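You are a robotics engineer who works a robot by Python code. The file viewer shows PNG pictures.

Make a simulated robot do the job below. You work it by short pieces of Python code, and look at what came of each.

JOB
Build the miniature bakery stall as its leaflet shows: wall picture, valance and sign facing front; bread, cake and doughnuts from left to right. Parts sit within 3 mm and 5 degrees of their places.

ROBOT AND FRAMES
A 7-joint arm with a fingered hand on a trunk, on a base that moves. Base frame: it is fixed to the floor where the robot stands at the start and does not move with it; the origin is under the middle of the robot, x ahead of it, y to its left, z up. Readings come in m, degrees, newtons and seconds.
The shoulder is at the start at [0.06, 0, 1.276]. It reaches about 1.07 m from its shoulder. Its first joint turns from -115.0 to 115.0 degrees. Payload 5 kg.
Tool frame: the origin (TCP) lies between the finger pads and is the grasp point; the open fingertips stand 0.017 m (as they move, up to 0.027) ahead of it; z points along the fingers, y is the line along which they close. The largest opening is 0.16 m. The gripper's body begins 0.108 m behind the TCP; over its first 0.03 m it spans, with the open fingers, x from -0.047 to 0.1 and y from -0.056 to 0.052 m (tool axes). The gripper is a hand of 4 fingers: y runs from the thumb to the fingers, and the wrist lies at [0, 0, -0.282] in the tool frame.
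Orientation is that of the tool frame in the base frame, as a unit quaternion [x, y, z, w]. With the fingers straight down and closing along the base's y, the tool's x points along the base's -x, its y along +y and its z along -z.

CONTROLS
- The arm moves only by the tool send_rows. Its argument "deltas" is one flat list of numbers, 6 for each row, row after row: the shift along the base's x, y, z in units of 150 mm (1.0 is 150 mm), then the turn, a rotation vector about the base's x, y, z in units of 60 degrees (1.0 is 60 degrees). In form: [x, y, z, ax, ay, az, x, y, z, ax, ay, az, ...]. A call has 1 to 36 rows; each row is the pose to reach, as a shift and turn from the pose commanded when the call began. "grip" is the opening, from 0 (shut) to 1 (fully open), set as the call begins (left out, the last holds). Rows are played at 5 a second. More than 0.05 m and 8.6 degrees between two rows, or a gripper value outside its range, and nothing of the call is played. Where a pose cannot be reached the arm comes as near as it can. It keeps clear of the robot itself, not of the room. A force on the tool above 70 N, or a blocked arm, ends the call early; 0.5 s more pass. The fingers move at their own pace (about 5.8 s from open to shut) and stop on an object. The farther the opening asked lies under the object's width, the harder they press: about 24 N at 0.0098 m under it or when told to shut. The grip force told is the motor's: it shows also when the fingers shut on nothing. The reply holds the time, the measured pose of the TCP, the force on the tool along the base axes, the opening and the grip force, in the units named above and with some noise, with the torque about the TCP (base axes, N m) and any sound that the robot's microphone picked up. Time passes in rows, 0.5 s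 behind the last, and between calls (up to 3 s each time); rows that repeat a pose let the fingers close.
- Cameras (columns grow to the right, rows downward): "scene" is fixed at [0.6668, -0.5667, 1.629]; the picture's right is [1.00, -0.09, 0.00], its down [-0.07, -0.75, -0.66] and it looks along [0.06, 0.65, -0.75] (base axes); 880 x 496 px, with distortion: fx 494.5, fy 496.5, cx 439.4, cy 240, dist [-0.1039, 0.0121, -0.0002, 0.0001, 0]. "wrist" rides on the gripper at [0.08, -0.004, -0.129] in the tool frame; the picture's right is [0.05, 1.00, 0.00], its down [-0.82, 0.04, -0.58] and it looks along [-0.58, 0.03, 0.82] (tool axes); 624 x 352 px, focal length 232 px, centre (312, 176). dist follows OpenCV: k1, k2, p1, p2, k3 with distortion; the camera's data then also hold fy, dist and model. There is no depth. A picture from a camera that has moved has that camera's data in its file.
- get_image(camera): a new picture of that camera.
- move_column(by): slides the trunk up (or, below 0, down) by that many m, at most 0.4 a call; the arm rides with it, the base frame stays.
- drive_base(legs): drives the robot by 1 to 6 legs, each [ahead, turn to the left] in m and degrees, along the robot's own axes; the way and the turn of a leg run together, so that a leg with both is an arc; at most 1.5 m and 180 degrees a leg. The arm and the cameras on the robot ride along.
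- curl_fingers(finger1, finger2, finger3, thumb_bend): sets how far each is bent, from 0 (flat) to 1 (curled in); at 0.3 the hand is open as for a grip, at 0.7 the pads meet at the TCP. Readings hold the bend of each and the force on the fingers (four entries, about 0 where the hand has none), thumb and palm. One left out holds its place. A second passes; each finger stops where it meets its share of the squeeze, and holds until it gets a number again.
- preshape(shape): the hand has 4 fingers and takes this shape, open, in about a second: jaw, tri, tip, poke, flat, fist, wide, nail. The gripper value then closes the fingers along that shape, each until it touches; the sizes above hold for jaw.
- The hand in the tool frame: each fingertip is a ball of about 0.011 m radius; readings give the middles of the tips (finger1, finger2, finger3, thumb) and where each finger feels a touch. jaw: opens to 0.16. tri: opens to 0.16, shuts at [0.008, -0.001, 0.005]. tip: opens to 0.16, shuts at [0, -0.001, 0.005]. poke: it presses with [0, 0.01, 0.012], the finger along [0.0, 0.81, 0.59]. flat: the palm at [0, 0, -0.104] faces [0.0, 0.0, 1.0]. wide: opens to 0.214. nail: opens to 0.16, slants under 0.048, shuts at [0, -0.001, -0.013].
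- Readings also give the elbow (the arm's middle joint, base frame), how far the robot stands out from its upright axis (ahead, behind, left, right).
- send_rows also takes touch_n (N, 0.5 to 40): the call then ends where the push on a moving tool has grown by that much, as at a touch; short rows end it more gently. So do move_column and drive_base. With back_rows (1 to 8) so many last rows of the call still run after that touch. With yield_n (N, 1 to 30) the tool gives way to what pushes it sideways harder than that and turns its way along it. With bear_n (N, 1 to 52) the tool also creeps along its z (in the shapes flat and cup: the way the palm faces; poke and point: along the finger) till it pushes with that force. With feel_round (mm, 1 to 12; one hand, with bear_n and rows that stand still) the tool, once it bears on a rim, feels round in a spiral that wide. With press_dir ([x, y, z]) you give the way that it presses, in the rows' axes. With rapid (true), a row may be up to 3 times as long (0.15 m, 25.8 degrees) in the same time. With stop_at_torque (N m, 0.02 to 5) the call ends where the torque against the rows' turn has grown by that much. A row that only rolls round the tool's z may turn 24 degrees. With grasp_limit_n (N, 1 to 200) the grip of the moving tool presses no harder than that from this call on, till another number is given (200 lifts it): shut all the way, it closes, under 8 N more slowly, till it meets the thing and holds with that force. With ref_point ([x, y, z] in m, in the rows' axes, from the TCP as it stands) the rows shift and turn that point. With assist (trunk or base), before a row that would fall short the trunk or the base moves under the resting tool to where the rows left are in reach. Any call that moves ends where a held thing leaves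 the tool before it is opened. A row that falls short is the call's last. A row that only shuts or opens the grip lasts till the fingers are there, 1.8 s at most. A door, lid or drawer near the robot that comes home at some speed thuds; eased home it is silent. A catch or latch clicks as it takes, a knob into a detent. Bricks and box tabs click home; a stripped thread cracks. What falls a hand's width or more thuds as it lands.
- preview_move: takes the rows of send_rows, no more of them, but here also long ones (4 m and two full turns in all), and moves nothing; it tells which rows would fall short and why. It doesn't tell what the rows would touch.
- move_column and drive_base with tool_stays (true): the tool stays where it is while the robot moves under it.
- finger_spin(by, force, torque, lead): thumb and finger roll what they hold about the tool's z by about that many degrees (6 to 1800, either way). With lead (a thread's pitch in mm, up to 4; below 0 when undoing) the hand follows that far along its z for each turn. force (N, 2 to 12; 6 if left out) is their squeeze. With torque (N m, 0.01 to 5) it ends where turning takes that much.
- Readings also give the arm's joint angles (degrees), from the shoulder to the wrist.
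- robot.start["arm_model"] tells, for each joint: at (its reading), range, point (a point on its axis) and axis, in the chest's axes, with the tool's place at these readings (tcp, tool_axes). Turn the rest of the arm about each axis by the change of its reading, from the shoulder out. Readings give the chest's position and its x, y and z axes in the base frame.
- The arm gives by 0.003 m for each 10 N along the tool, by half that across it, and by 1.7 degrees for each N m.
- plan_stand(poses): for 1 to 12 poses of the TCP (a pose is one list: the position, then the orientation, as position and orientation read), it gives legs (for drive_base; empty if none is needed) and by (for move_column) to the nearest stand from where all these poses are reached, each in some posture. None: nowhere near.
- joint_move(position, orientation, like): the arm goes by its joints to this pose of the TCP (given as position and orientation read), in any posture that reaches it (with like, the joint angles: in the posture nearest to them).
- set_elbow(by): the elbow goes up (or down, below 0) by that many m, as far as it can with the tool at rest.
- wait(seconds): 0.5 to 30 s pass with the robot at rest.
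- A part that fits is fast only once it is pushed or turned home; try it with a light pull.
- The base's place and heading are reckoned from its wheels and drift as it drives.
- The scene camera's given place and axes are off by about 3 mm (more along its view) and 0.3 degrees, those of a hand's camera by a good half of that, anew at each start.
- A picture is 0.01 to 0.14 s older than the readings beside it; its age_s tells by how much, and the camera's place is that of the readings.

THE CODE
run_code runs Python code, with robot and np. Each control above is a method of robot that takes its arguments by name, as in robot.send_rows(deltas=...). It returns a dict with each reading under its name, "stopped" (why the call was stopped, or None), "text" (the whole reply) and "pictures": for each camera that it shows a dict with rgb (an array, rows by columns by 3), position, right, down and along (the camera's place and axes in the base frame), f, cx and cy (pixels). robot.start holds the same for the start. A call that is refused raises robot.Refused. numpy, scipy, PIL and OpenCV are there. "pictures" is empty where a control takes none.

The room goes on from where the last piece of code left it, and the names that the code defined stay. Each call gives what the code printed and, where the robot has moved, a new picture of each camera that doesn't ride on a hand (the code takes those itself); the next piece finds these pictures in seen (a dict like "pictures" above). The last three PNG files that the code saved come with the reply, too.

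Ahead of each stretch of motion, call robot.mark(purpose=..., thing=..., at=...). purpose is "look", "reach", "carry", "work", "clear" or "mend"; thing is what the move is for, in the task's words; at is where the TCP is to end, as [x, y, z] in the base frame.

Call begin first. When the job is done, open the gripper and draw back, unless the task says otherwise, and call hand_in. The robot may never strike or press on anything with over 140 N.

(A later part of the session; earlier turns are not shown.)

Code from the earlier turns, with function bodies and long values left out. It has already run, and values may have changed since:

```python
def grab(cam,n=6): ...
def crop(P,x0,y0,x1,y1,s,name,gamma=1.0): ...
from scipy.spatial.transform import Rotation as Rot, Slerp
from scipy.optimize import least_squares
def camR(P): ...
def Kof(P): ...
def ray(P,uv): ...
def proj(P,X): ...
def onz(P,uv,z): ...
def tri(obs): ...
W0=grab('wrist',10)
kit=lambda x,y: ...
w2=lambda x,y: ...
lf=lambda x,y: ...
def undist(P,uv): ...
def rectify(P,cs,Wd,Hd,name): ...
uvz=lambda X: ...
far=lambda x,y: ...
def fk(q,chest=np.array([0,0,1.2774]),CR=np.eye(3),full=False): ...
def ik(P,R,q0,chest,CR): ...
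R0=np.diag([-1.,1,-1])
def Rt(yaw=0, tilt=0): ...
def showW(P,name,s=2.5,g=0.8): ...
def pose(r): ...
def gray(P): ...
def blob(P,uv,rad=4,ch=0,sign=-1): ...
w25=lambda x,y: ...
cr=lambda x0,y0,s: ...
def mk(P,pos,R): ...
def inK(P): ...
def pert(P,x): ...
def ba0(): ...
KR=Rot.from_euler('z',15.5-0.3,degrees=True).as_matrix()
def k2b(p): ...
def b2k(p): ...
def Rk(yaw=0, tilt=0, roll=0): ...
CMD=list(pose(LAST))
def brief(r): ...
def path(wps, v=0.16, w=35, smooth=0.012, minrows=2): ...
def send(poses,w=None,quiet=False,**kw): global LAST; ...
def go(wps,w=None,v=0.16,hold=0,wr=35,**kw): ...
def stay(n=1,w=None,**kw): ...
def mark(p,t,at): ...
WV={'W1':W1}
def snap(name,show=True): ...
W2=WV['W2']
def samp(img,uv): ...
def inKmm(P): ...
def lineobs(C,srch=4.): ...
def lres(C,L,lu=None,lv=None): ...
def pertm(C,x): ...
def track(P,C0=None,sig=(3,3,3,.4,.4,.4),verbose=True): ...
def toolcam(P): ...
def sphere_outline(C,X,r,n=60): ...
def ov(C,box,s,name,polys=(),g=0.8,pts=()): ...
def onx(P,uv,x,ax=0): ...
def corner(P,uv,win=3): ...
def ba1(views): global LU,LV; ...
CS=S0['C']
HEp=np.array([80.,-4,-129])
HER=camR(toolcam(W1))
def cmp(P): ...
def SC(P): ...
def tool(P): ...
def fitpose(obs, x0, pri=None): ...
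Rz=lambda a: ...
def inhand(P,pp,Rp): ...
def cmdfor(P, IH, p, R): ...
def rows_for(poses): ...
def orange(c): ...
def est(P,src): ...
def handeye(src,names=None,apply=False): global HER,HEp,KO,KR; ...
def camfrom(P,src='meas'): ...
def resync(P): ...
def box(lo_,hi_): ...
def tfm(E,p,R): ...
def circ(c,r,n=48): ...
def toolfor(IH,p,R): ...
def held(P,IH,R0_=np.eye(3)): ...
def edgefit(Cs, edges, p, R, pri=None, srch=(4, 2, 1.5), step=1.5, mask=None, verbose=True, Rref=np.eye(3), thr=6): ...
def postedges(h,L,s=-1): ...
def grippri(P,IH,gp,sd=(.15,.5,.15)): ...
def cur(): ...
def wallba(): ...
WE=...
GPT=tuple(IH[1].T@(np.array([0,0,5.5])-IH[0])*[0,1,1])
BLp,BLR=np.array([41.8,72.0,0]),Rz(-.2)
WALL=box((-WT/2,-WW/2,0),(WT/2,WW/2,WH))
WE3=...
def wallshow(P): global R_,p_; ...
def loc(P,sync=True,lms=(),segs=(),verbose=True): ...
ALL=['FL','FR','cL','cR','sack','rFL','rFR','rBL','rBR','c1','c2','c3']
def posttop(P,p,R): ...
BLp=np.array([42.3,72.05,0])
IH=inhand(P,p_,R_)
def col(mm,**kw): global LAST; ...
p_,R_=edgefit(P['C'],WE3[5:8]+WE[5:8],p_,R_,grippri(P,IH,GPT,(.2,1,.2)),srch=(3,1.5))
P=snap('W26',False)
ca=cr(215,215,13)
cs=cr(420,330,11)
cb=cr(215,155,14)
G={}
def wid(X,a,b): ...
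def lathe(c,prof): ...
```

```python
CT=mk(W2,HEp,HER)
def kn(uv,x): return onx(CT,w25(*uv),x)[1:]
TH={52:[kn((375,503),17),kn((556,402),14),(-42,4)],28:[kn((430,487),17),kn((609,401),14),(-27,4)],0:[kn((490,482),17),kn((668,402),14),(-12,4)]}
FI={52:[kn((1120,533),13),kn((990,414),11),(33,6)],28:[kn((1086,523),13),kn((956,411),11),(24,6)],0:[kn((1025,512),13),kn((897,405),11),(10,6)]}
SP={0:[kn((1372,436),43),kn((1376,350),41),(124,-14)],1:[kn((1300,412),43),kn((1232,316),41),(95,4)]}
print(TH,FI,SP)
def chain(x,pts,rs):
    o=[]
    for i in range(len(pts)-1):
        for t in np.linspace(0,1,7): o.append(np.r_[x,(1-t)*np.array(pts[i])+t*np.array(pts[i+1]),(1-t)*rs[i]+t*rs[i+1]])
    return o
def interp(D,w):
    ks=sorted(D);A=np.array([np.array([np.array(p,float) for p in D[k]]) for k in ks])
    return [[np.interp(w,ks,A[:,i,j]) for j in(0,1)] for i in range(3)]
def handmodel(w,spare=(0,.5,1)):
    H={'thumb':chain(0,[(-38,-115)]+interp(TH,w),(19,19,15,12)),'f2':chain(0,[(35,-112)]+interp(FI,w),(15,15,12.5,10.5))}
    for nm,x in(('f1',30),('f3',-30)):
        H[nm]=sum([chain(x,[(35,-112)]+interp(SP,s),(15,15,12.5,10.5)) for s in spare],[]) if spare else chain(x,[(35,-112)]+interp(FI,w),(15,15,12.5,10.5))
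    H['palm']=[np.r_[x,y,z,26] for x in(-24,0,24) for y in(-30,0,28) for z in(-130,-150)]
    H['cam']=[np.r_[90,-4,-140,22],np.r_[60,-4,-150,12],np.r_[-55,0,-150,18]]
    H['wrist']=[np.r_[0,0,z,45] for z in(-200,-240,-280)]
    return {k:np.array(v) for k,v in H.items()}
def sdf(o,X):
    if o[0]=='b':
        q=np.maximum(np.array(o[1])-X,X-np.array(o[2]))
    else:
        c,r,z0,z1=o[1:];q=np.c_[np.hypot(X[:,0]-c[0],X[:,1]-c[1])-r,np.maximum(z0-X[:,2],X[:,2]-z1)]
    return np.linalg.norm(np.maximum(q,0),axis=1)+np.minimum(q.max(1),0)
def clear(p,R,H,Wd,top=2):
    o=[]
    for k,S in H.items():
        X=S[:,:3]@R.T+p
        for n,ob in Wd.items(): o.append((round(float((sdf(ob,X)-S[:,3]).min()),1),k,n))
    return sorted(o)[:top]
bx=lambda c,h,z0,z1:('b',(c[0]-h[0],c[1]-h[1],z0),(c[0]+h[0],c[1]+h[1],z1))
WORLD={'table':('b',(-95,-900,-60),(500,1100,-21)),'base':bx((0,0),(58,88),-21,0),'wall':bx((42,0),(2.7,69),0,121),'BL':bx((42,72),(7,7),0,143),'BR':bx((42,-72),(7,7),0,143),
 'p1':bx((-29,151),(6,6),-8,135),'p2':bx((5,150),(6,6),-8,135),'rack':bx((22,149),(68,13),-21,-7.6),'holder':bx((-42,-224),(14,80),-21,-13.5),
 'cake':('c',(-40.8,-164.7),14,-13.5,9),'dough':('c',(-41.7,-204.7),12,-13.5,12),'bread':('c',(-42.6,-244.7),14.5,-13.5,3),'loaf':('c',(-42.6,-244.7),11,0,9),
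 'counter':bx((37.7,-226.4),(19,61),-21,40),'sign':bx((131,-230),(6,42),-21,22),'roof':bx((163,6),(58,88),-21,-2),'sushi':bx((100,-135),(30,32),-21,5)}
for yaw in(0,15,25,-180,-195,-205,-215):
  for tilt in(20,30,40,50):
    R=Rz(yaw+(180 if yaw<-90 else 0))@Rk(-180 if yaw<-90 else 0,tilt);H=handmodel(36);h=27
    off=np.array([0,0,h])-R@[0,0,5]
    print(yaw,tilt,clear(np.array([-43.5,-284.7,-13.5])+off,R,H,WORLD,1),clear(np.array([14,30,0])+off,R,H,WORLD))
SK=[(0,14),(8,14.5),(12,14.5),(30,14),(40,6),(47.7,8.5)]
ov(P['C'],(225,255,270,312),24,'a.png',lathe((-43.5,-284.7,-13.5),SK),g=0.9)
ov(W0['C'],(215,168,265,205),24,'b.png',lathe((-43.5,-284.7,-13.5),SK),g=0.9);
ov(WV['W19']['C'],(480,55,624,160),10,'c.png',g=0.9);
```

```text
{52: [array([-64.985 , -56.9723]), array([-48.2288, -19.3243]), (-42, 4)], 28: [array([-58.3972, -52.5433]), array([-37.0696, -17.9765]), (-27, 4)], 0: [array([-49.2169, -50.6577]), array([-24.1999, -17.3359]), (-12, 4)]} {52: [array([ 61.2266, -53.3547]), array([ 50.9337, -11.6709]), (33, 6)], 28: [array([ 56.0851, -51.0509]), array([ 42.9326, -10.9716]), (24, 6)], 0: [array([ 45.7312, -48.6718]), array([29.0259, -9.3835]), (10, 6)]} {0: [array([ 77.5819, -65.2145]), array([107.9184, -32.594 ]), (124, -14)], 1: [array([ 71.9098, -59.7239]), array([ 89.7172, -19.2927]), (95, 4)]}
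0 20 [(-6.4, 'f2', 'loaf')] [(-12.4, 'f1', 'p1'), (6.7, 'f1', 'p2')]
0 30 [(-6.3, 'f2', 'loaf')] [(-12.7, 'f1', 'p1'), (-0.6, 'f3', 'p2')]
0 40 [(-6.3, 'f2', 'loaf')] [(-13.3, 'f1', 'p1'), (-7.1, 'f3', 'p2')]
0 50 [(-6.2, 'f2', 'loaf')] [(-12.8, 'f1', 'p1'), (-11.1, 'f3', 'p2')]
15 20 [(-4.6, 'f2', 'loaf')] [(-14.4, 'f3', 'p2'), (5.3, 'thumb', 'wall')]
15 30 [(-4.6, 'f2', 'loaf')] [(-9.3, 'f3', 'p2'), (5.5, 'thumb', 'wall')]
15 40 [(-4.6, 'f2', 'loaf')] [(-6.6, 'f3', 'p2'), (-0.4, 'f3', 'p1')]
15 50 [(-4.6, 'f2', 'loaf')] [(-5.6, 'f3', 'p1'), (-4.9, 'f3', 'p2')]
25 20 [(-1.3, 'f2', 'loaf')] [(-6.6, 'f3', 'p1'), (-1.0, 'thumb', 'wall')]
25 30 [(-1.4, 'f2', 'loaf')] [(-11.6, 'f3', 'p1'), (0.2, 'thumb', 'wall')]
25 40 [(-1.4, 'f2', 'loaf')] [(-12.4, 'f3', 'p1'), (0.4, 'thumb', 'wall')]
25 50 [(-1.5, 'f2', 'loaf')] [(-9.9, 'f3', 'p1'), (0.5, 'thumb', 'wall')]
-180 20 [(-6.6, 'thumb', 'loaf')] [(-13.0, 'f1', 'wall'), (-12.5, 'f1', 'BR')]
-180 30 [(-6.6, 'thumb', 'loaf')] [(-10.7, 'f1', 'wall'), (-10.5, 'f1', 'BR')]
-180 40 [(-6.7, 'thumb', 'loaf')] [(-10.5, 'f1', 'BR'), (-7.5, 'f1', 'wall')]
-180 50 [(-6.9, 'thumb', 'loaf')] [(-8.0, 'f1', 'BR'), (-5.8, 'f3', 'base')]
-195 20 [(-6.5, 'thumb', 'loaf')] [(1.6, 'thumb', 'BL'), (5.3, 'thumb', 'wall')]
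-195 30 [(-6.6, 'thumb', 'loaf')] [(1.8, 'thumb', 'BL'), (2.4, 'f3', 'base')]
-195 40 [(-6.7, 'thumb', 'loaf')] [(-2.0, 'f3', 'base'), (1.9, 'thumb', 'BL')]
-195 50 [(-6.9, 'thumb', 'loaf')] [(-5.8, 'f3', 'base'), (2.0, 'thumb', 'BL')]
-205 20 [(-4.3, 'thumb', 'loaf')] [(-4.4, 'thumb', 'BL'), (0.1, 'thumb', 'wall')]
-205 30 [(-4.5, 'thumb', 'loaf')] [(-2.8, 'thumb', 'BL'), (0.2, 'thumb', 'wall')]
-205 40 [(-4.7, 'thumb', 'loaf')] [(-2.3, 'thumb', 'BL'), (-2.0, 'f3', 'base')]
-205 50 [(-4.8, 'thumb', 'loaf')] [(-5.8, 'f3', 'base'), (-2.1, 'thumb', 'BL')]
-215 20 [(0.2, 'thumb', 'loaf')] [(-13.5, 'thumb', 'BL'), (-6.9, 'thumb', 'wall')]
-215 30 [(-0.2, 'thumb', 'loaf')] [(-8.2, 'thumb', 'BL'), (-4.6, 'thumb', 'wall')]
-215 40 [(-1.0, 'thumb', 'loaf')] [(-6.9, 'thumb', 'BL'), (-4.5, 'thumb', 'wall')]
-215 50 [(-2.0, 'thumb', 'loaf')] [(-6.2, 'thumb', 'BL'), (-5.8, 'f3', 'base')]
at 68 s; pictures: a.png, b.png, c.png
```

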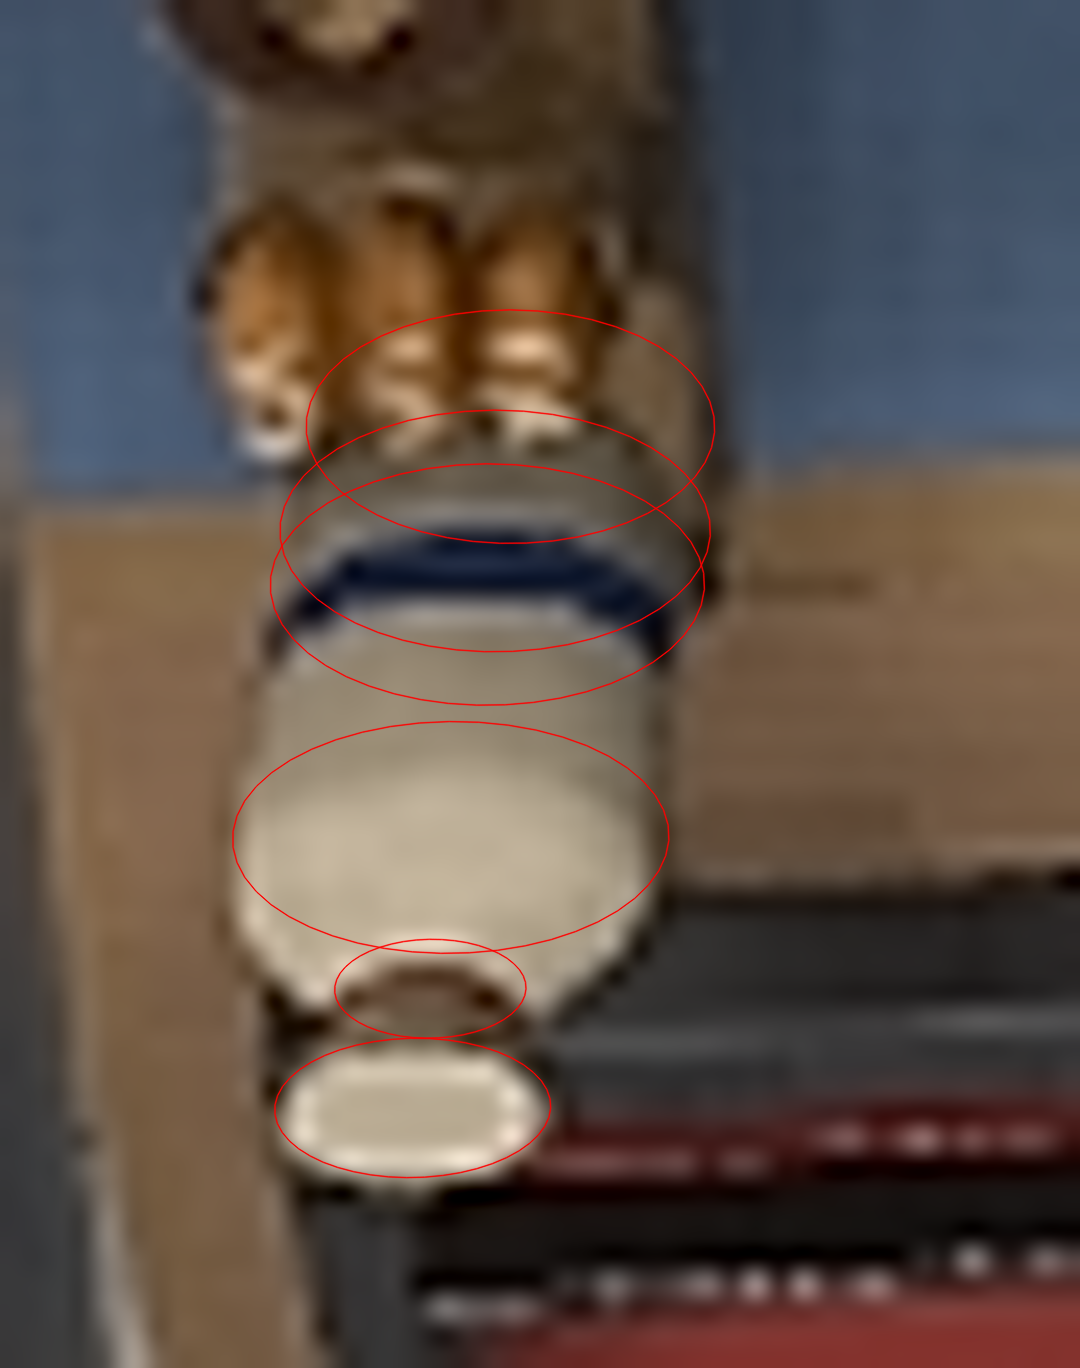

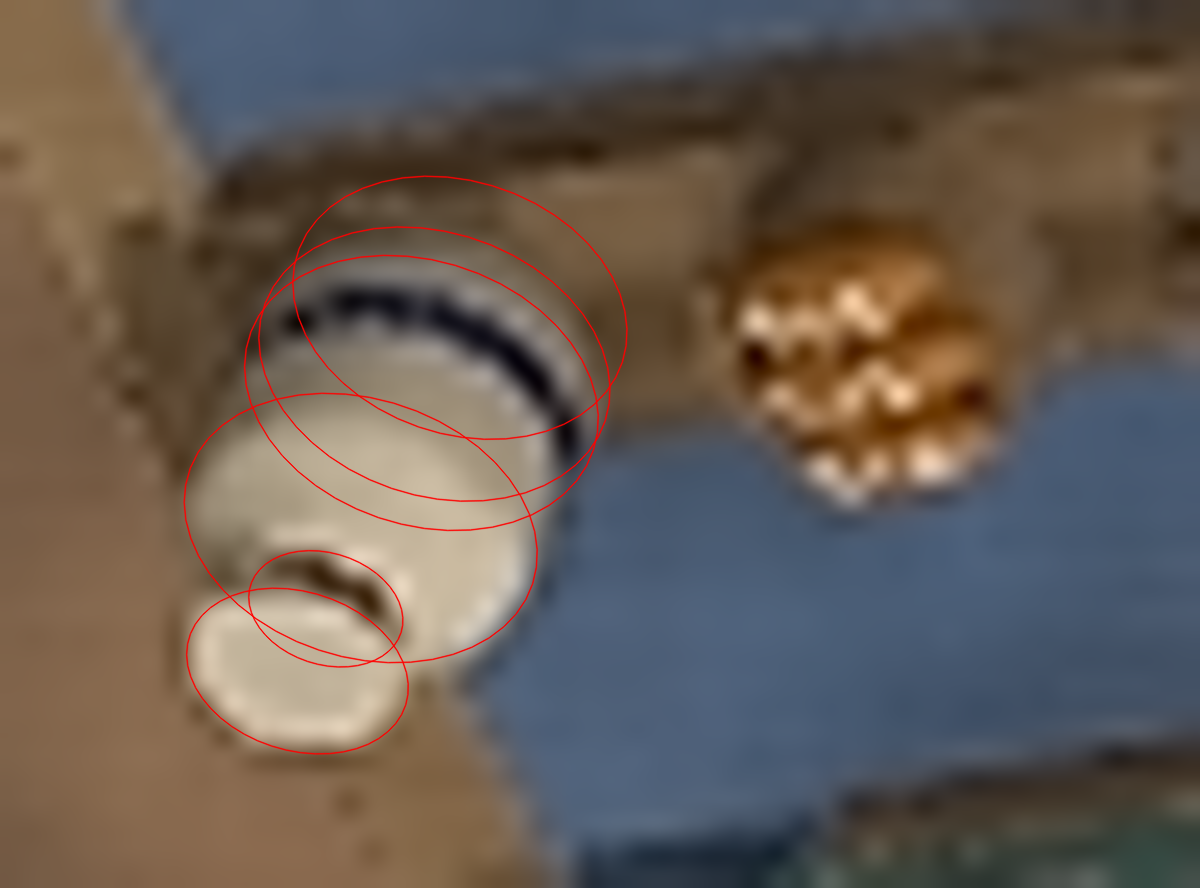

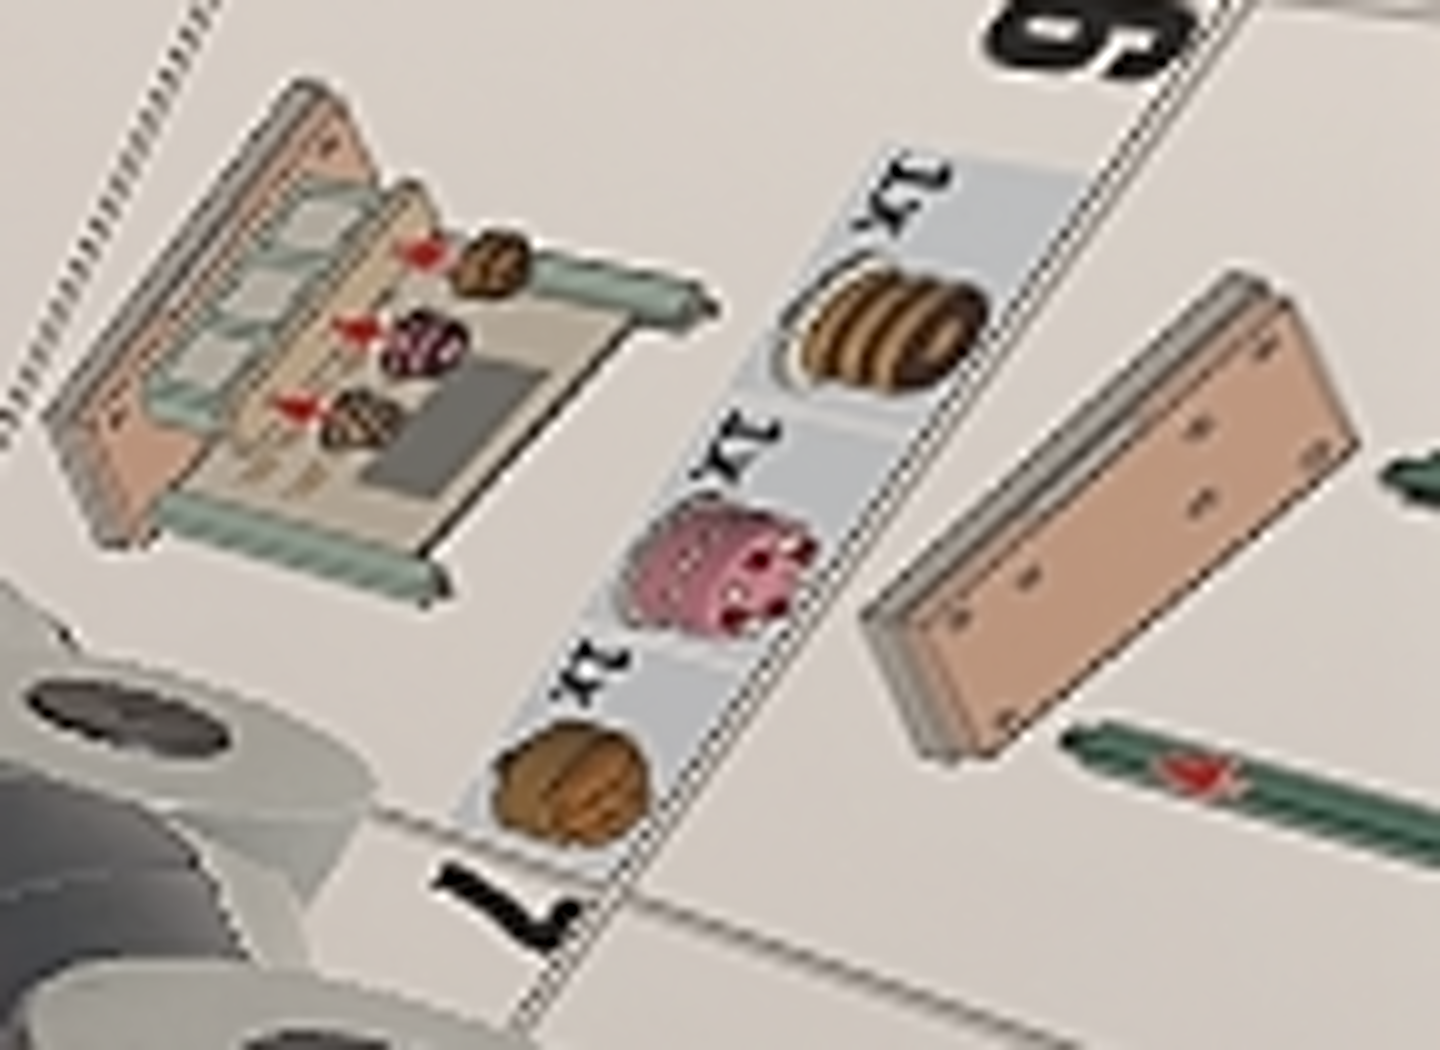

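```python
def Rh(yaw,lean=0,roll=0):
    # lean>0: the wrist leans away from the camera side, about the pinch axis
    return Rz(yaw)@Rot.from_euler('x',roll,degrees=True).as_matrix()@Rot.from_euler('y',lean,degrees=True).as_matrix()@R0
def pathclear(ps,H,Wd,skip=()):
    Wd={k:v for k,v in Wd.items() if k not in skip};o=[];pr=(CMD[0],CMD[1])
    for i,(p,R) in enumerate(ps):
        for t in(.5,1): o+=[c+(i,) for c in clear(b2k(pr[0]+(p-pr[0])*t),KR.T@R,H,Wd,3)]
        pr=(p,R)
    seen_={}
    for c in sorted(o): seen_.setdefault(c[1:3],c)
    return list(seen_.values())[:4]
for yaw in(-190,-195,-200):
  for lean in(15,20,25,30):
    R=Rh(yaw,lean);off=np.array([0,0,44.5])-R@[0,0,5]
    print(yaw,lean,clear(np.array([-43.5,-284.7,-13.5])+off,R,handmodel(32),WORLD,1),clear(np.array([14,30,0])+off,R,handmodel(26),WORLD,3))
Rs=Rh(-196,22);tg=np.array([-43.5,-284.7,31])-Rs@[0,0,5]
c0=cur()
wps=[(c0+[0,0,50],None,0.1),(c0+[-5,-5,72],None,0.12),((-25,-150,168),Rh(-150,10)),(tg+[0,0,65],Rs),(tg+[0,0,35],None,0.08)]
ps=path(wps,0.16,38);print(len(ps),pathclear(ps,handmodel(30),WORLD),robot.preview_move(deltas=rows_for(ps))['text'])
```

```text
-190 15 [(11.0, 'thumb', 'loaf')] [(-1.3, 'f1', 'BR'), (3.0, 'f1', 'wall'), (5.4, 'thumb', 'BL')]
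-190 20 [(10.9, 'thumb', 'loaf')] [(-0.4, 'f1', 'BR'), (3.9, 'f1', 'wall'), (6.5, 'thumb', 'BL')]
-190 25 [(10.9, 'thumb', 'loaf')] [(0.6, 'f1', 'BR'), (4.9, 'f1', 'wall'), (7.1, 'thumb', 'BL')]
-190 30 [(10.9, 'thumb', 'loaf')] [(1.9, 'f1', 'BR'), (6.2, 'f1', 'wall'), (7.4, 'thumb', 'BL')]
-195 15 [(11.1, 'thumb', 'loaf')] [(1.9, 'thumb', 'BL'), (6.6, 'thumb', 'wall'), (7.3, 'f1', 'BR')]
-195 20 [(11.0, 'thumb', 'loaf')] [(3.8, 'thumb', 'BL'), (6.9, 'thumb', 'wall'), (8.2, 'f1', 'BR')]
-195 25 [(11.0, 'thumb', 'loaf')] [(4.7, 'thumb', 'BL'), (7.0, 'thumb', 'wall'), (9.2, 'f1', 'BR')]
-195 30 [(11.0, 'thumb', 'loaf')] [(5.3, 'thumb', 'BL'), (7.1, 'thumb', 'wall'), (10.5, 'f1', 'BR')]
-200 15 [(11.3, 'thumb', 'loaf')] [(-2.6, 'thumb', 'BL'), (3.0, 'thumb', 'wall'), (16.0, 'f1', 'BR')]
-200 20 [(11.3, 'thumb', 'loaf')] [(0.9, 'thumb', 'BL'), (4.8, 'thumb', 'wall'), (16.8, 'f1', 'BR')]
-200 25 [(11.3, 'thumb', 'loaf')] [(2.1, 'thumb', 'BL'), (4.8, 'thumb', 'wall'), (17.8, 'f1', 'BR')]
-200 30 [(11.2, 'thumb', 'loaf')] [(2.9, 'thumb', 'BL'), (4.9, 'thumb', 'wall'), (19.0, 'f1', 'BR')]
22 [(11.8, 'f2', 'BR', 7), (12.1, 'f2', 'wall', 0), (12.9, 'thumb', 'wall', 0), (41.0, 'thumb', 'BR', 6)] every row is in reach
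fingertips at the last pose, as now bent (base frame): [[0.754, -0.411, 0.935], [0.734, -0.314, 0.908], [0.697, -0.413, 0.916], [0.734, -0.264, 0.909]]
at 68 s; pictures: scene
```

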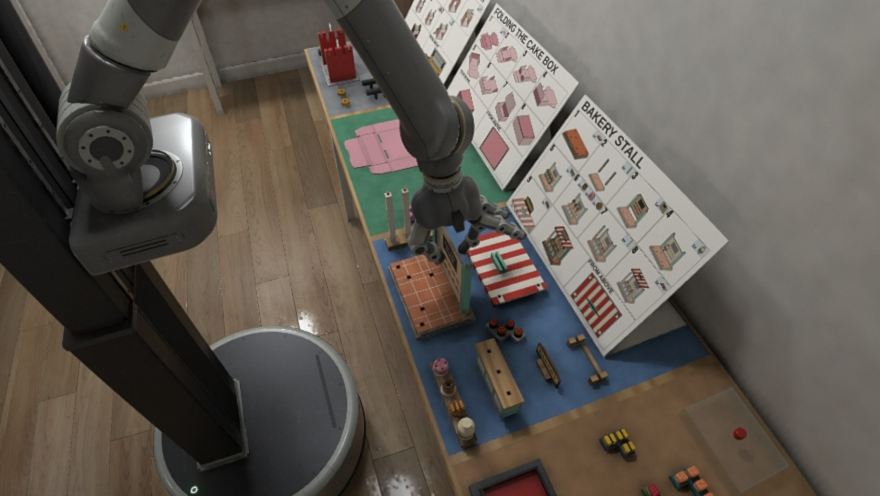

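```python
Rs=Rh(-194,25,2.5);tg=np.array([-43.5,-284.7,31])-Rs@[0,0,5]
wps=[(c0+[-3,0,50],None,0.1),(c0+[-7,-5,72],None,0.12),((-25,-150,168),Rh(-150,10)),(tg+[0,0,65],Rs),(tg+[0,0,30],None,0.08)]
ps=path(wps,0.16,38)
pl=np.array([14,30,44.5])-Rs@[0,0,5]
pv=robot.preview_move(deltas=rows_for(ps+[(k2b(q),KR@Rs) for q in(tg,tg+[0,0,50],(-45,0,90),pl+[0,0,20],pl)]))['text'];print(pv,clear(pl,Rs,handmodel(26),WORLD,3))
if 'every row' in pv:
    mark('reach','flour sack',tg)
    send(ps,w=34)
    P=snap('W27');loc(P,True,['c1','c2','c3'])
```

```text
every row is in reach
fingertips at the last pose, as now bent (base frame): [[0.729, -0.09, 0.92], [0.708, 0.005, 0.887], [0.674, -0.095, 0.898], [0.706, 0.055, 0.886]] [(5.1, 'thumb', 'BL'), (7.3, 'f1', 'BR'), (7.4, 'thumb', 'wall')]
t 72.8 K [ -47.4 -284.3   65.4] cmd [ -45.5 -284.    65.5] drot [-0.12 -0.   -0.27] F [-0.  -0.1 -0. ] Tq [ 0.02 -0.01  0.03] w 0.0336 ff 0.0 stop None
   tips [[0.2, 27.3, 6.0], [-0.3, -29.7, 3.7]] fF [0.1, 0.1, 0.0, 0.1, 0.0, 0.0] q [20.7, 51.4, -42.4, 113.6, 83.4, 48.7, -40.5] chz 1.2379 {"joints allow a turn about the tool's z of": [210.0, -130.0]}
W27 cam in tool [  79.8   -3.3 -127.9] in cmd [  78.1   -2.8 -128.4]
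nL 196 d [-0.42 -0.28 -0.24 -0.03 -0.03 -0.08] {'c1': [-0.2, -0.0], 'c2': [0.0, 0.1], 'c3': [0.1, 0.1]}
vis [ -47.4 -284.1   65.7] | cam [-2.5  1.4 -1.9] [0.3  0.16 0.01] | meas [ 0.  -0.2 -0.4] [ 0.    0.02 -0.02] | cmd [ 1.9  0.1 -0.2] [0.12 0.02 0.25] | fk [0.7 0.8 0.9] [0.05 0.04 0.17]
at 73 s; pictures: scene, w.png
```

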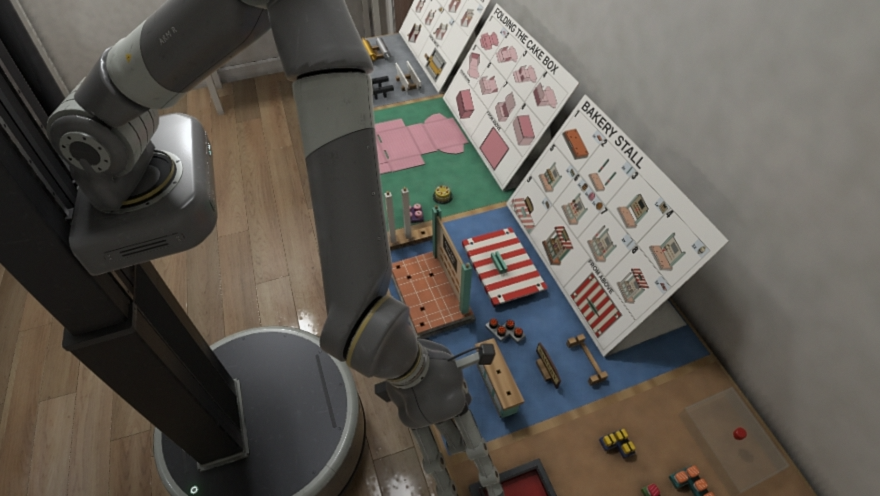

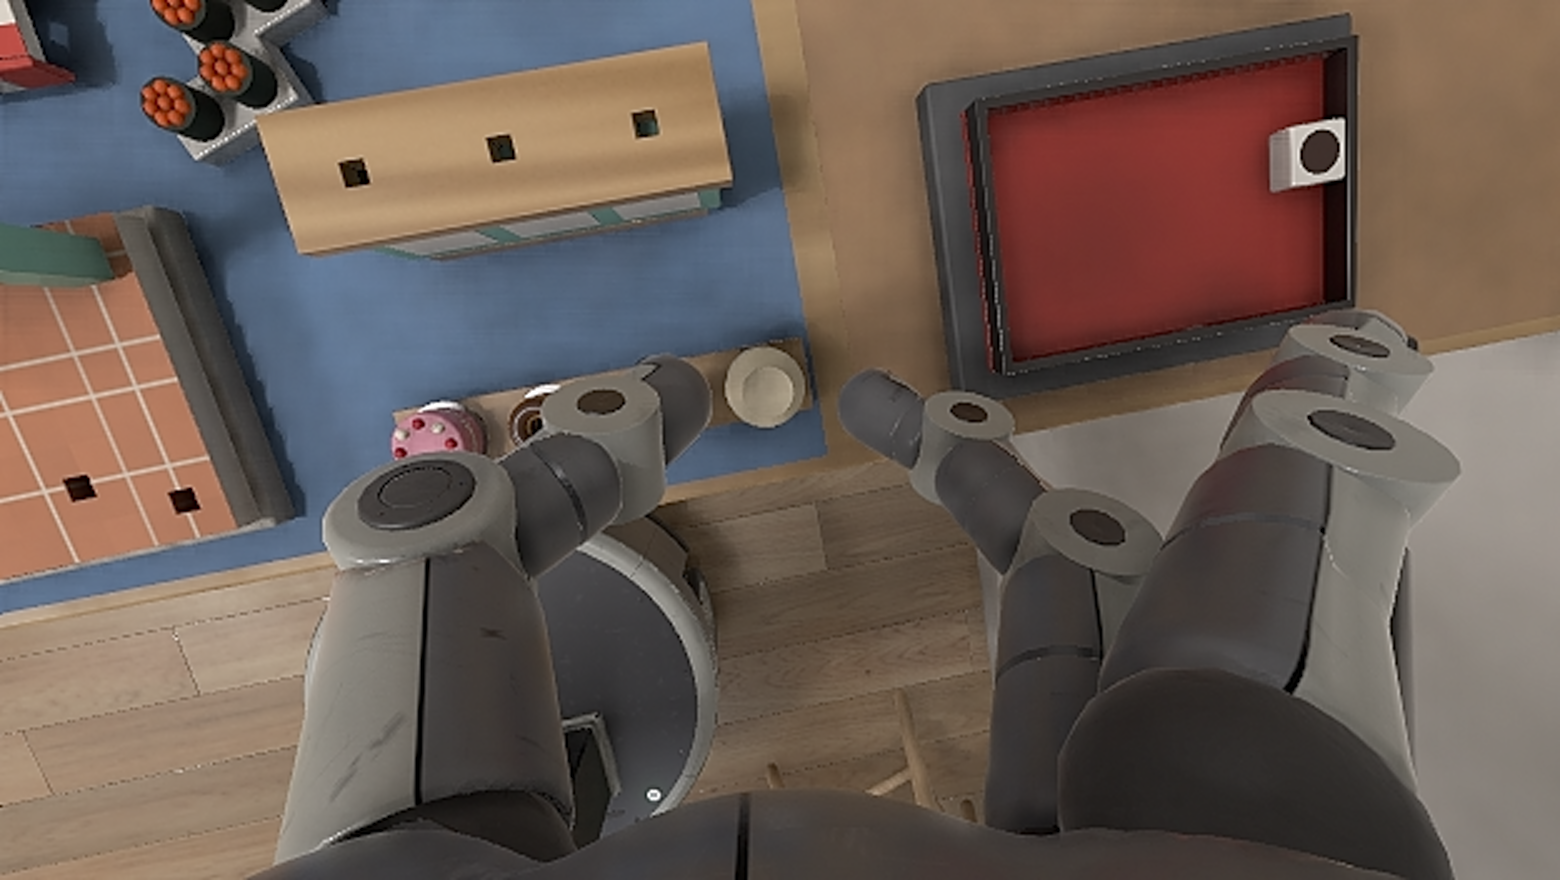

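```python
def ring(z,r,a0=0,a1=360,n=16):
    t=np.radians(np.linspace(a0,a1,n+1));r2=r/np.sqrt(np.cos((t[1]-t[0])/2));Q=np.c_[r2*np.cos(t),r2*np.sin(t),z+0*t];return [[Q[i],Q[i+1]] for i in range(n)]
def circfit(C,c,r,srch=2.0,angs=None,verbose=True,fixr=False):
    c=np.array(c,float);A=np.radians(np.arange(0,360,5) if angs is None else np.array(angs));D=np.c_[np.cos(A),np.sin(A),0*A]
    for sr in(srch,1.2,.8):
        o=np.arange(-sr-.4,sr+.41,.05);col=samp(C['fl'],proj(C,(c+(r+o)[None,:,None]*D[:,None,:]).reshape(-1,3)).reshape(len(A),-1,2))
        dg=col[:,16:]-col[:,:-16];lum=dg@[.3,.59,.11];g=np.sqrt(lum**2+.25*((dg-lum[...,None])**2).sum(-1));j=g.argmax(1);Q=c+(r+o[8:-8][j])[:,None]*D;w=np.minimum(1,g.max(1)/np.median(g.max(1)));r0=r
        s=least_squares(lambda x:np.r_[w*(np.hypot(Q[:,0]-x[0],Q[:,1]-x[1])-x[2])/.2,(x[2]-r0)*(1e3 if fixr else 0)],[c[0],c[1],r],loss='cauchy');c[:2]=s.x[:2];r=s.x[2]
    if verbose:print('circ',c.round(2),'r',round(r,2),'med res',round(np.median(abs(s.fun))*.2,2))
    return c,r
W27=P
c1,r1=circfit(P['C'],onz(P['C'],w25(768,393),34.2),8.2);c2,r2=circfit(P['C'],onz(P['C'],w25(765,387),13),14)
ov(P['C'],(280,130,335,180),20,'a.png',[circ(c1,r1),circ(c2,r2)],g=0.9)
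tg=np.array([c1[0],c1[1],31])-Rs@[0,0,5]
go([(tg+[-.5,0,0],Rs,0.06)],w=25)
P=snap('W28',False);loc(P,True,['c1','c2','c3']);W28=P
c1,r1=circfit(P['C'],c1,8.2);print('neck in tool',inhand(P,c1-[0,0,3.2],np.eye(3))[0])
ov(P['C'],(265,125,355,195),14,'b.png',[circ(c1,r1)],g=0.9);
```

```text
circ [ -43.8  -284.54   34.2 ] r 8.06 med res 0.07
circ [ -44.06 -284.63   13.  ] r 14.01 med res 0.13
t 74.3 K [ -44.5 -282.3   35.7] cmd [ -46.3 -283.8   35.5] drot [ 0.09 -0.04  0.37] F [-0.9 -0.5  0.2] Tq [-0.03  0.02 -0.01] w 0.0248 ff 0.0 stop None
   tips [[-0.1, 23.2, 5.9], [0.2, -25.0, 4.3]] fF [0.1, 0.0, 0.0, 0.1, 0.0, 0.0] q [22.1, 55.0, -40.4, 112.3, 87.4, 48.7, -43.9] chz 1.2379 {"joints allow a turn about the tool's z of": [210.0, -130.0]}
W28 cam in tool [  79.4   -3.  -128.7] in cmd [  80.6   -4.7 -128.3]
nL 77 d [-0.12 -0.99  0.06 -0.11 -0.06 -0.09] {'c1': [-0.2, 0.0], 'c2': [0.0, 0.1], 'c3': [0.1, -0.0]}
vis [ -45.2 -284.1   36.3] | cam [-2.8  2.8 -1.5] [0.3  0.16 0.08] | meas [ 0.7  1.7 -0.6] [ 0.13 -0.02  0.1 ] | cmd [-1.1  0.2 -0.7] [ 0.04  0.02 -0.27] | fk [-0.8  0.7  0.5] [0.09 0.15 0.07]
circ [ -43.86 -284.48   34.2 ] r 8.1 med res 0.09
neck in tool [-0.9946 -0.1365  5.3523]
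at 74 s; pictures: scene, a.png, b.png
```

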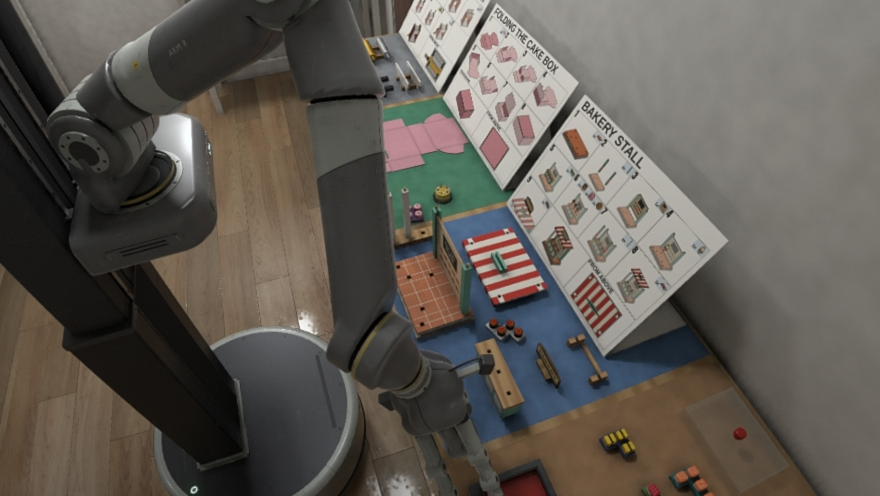

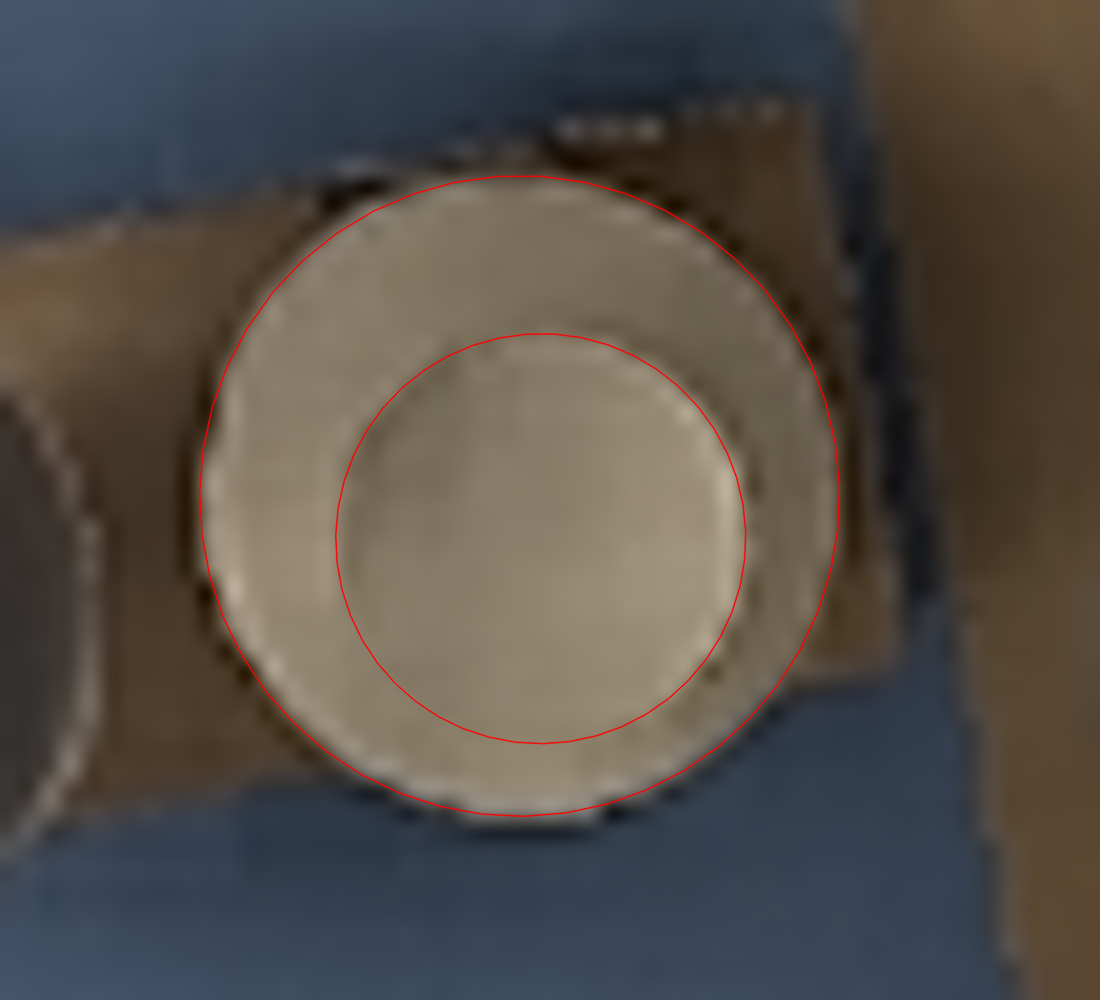

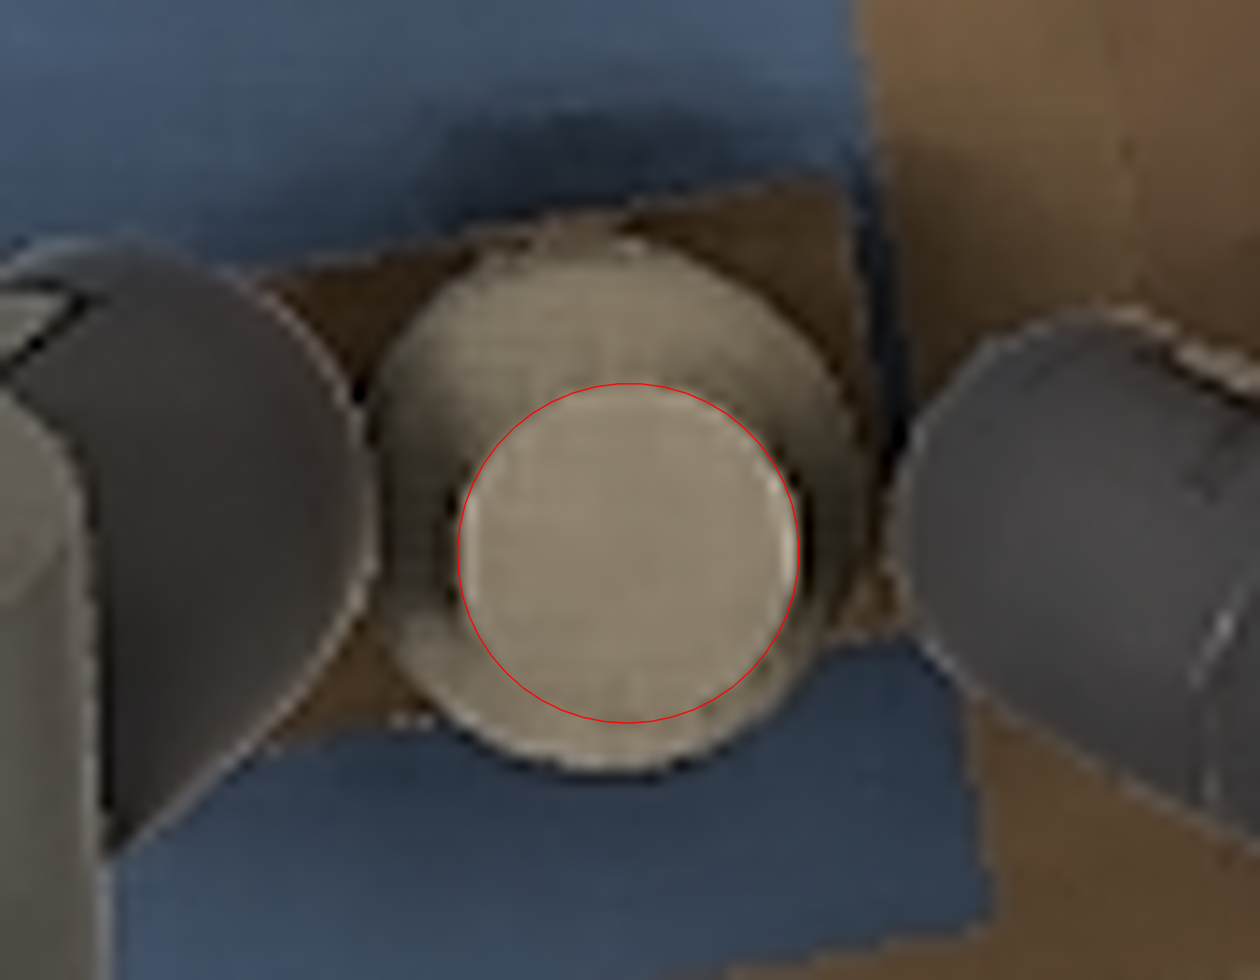

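```python
SK0=np.array([-43.9,-284.55,-13.5])
IH=inhand(P,SK0,np.eye(3))
stay(1,w=0,grasp_limit_n=8)
P=snap('W29',False);loc(P,True,['c1','c2','c3']);W29=P
c1,r1=circfit(P['C'],c1,8.1)
ov(P['C'],(265,125,355,195),14,'b.png',[circ(c1,r1)],g=0.9);
```

```text
t 75.6 K [ -44.7 -282.2   35.8] cmd [ -45.2 -284.1   36.3] drot [ 0.16 -0.03 -0.01] F [-0.9 -0.5  1.1] Tq [-0.02  0.01  0.03] w 0.0113 ff 5.0 stop None
   tips [[0.6, 16.2, 7.0], [0.3, -18.3, 3.7]] fF [0.0, 6.1, 0.1, 0.0, 5.9, 0.1] q [22.1, 54.9, -40.4, 112.3, 87.4, 48.7, -43.8] chz 1.2378 {'mean force': [0.06, -0.22, 0.23], 'touch': [None, [-0.0006, 0.0076, 0.0076], None, [-0.0008, -0.0097, 0.0059]], "joints allow a turn about the tool's z of": [210.0, -130.0]}
W29 cam in tool [  79.4   -3.1 -128.7] in cmd [  79.3   -4.6 -128.3]
nL 77 d [-0.43 -0.69 -0.2  -0.14 -0.01 -0.02] {'c1': [-0.2, -0.0], 'c2': [0.0, 0.1], 'c3': [0.1, -0.0]}
vis [ -45.4 -283.9   36.5] | cam [-2.8  2.7 -1.6] [0.32 0.18 0.09] | meas [ 0.7  1.7 -0.7] [ 0.17 -0.02  0.02] | cmd [ 0.2 -0.2 -0.2] [0.02 0.01 0.03] | fk [0.1 0.4 1.2] [0.1  0.05 0.02]
circ [ -44.17 -284.99   34.2 ] r 7.88 med res 0.15
at 76 s; pictures: scene, b.png
```

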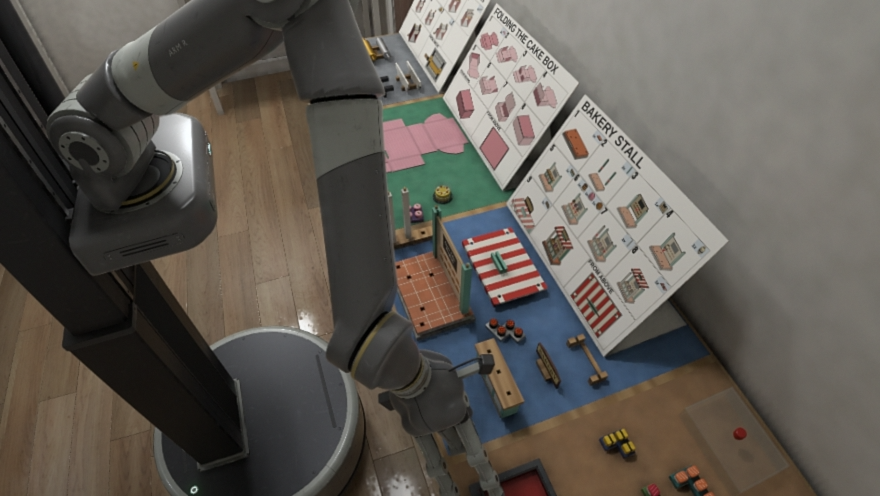

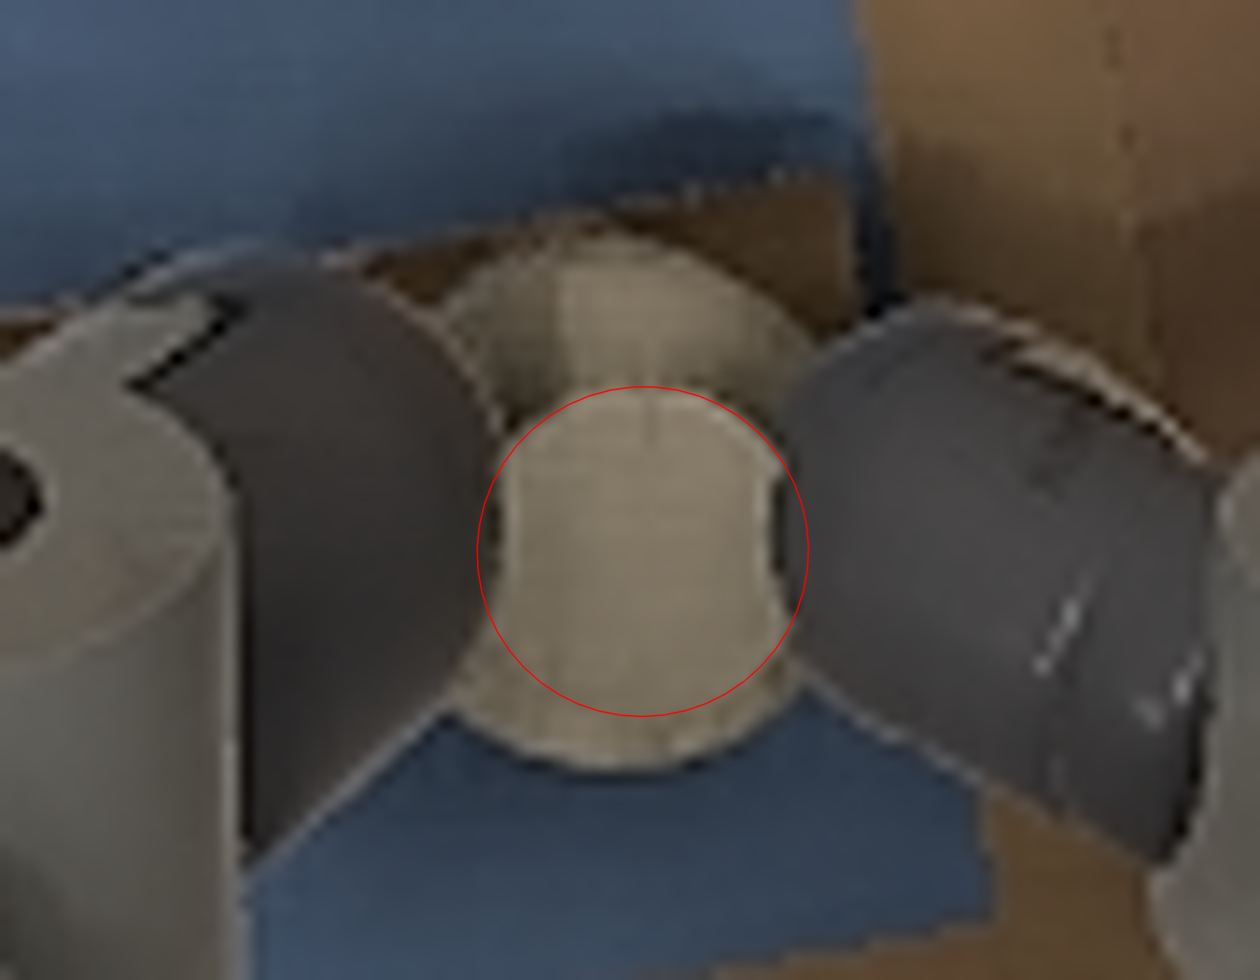

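```python
pl=np.array([14,30,44.5])-Rs@[0,0,5]
mark('carry','flour sack',pl)
go([(cur()+[0,0,4.5],None,0.02)])
P=snap('W30',False);loc(P,True,['c1','c2','c3']);p_,R_=held(P,IH)
def sackfit(P,p_,R_):
    an=[a for a in range(0,360,5) if abs((a+14+90)%180-90)<45]
    c1,r1=circfit(P['C'],p_+R_@[0,0,47.7],8.08,angs=an);c2,r2=circfit(P['C'],p_+R_@[0,0,26.5],14,angs=an)
    print('top',c1-p_-R_@[0,0,47.7],'belly',c2-p_-R_@[0,0,26.5])
    ov(P['C'],(265,115,355,195),14,'b.png',[circ(c1,r1),circ(c2,r2)],g=0.9);return c1,c2
sackfit(W28,SK0,np.eye(3));sackfit(P,p_,R_);
```

```text
t 76.8 K [ -45.7 -283.6   39.2] cmd [ -45.4 -283.9   41. ] drot [ 0.17 -0.02  0.02] F [ 0.5 -0.1 -0. ] Tq [0.02 0.04 0.05] w 0.0108 ff 3.7 stop None
   tips [[0.6, 16.2, 7.0], [0.3, -18.3, 3.7]] fF [0.0, 4.1, 0.0, 0.0, 4.1, 0.0] q [22.0, 54.4, -40.6, 112.6, 87.0, 48.7, -43.6] chz 1.2379 {'touch': [None, [-0.0012, 0.009, 0.0069], None, [-0.0007, -0.0091, 0.0067]], "joints allow a turn about the tool's z of": [210.0, -130.0]}
W30 cam in tool [  80.    -4.  -128.8] in cmd [  79.    -3.9 -127.3]
nL 96 d [-0.11  0.39 -0.2  -0.13 -0.01  0.  ] {'c1': [-0.2, -0.1], 'c2': [-0.0, 0.1], 'c3': [0.1, 0.0]}
vis [ -46.  -283.3   40. ] | cam [-2.3  1.8 -1.4] [0.36 0.17 0.05] | meas [ 0.4 -0.2 -0.9] [ 0.17 -0.01  0.02] | cmd [ 0.6 -0.5  1. ] [-0.    0.01 -0.  ] | fk [-0.2  0.1  1.3] [ 0.08  0.03 -0.02]
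held at [ -44.76 -283.83   -9.73] [-0.01 -0.02 -0.03]
circ [ -44.95 -283.88   34.2 ] r 9.23 med res 0.1
circ [ -44.06 -284.1    13.  ] r 14.19 med res 0.14
top [-1.0473  0.6726  0.    ] belly [-0.1631  0.4459  0.    ]
circ [ -45.83 -284.28   37.97] r 8.95 med res 0.08
circ [ -44.64 -284.46   16.77] r 14.17 med res 0.17
top [-1.0551 -0.4568  0.    ] belly [ 0.129  -0.6393  0.    ]
at 77 s; pictures: scene, b.png
```

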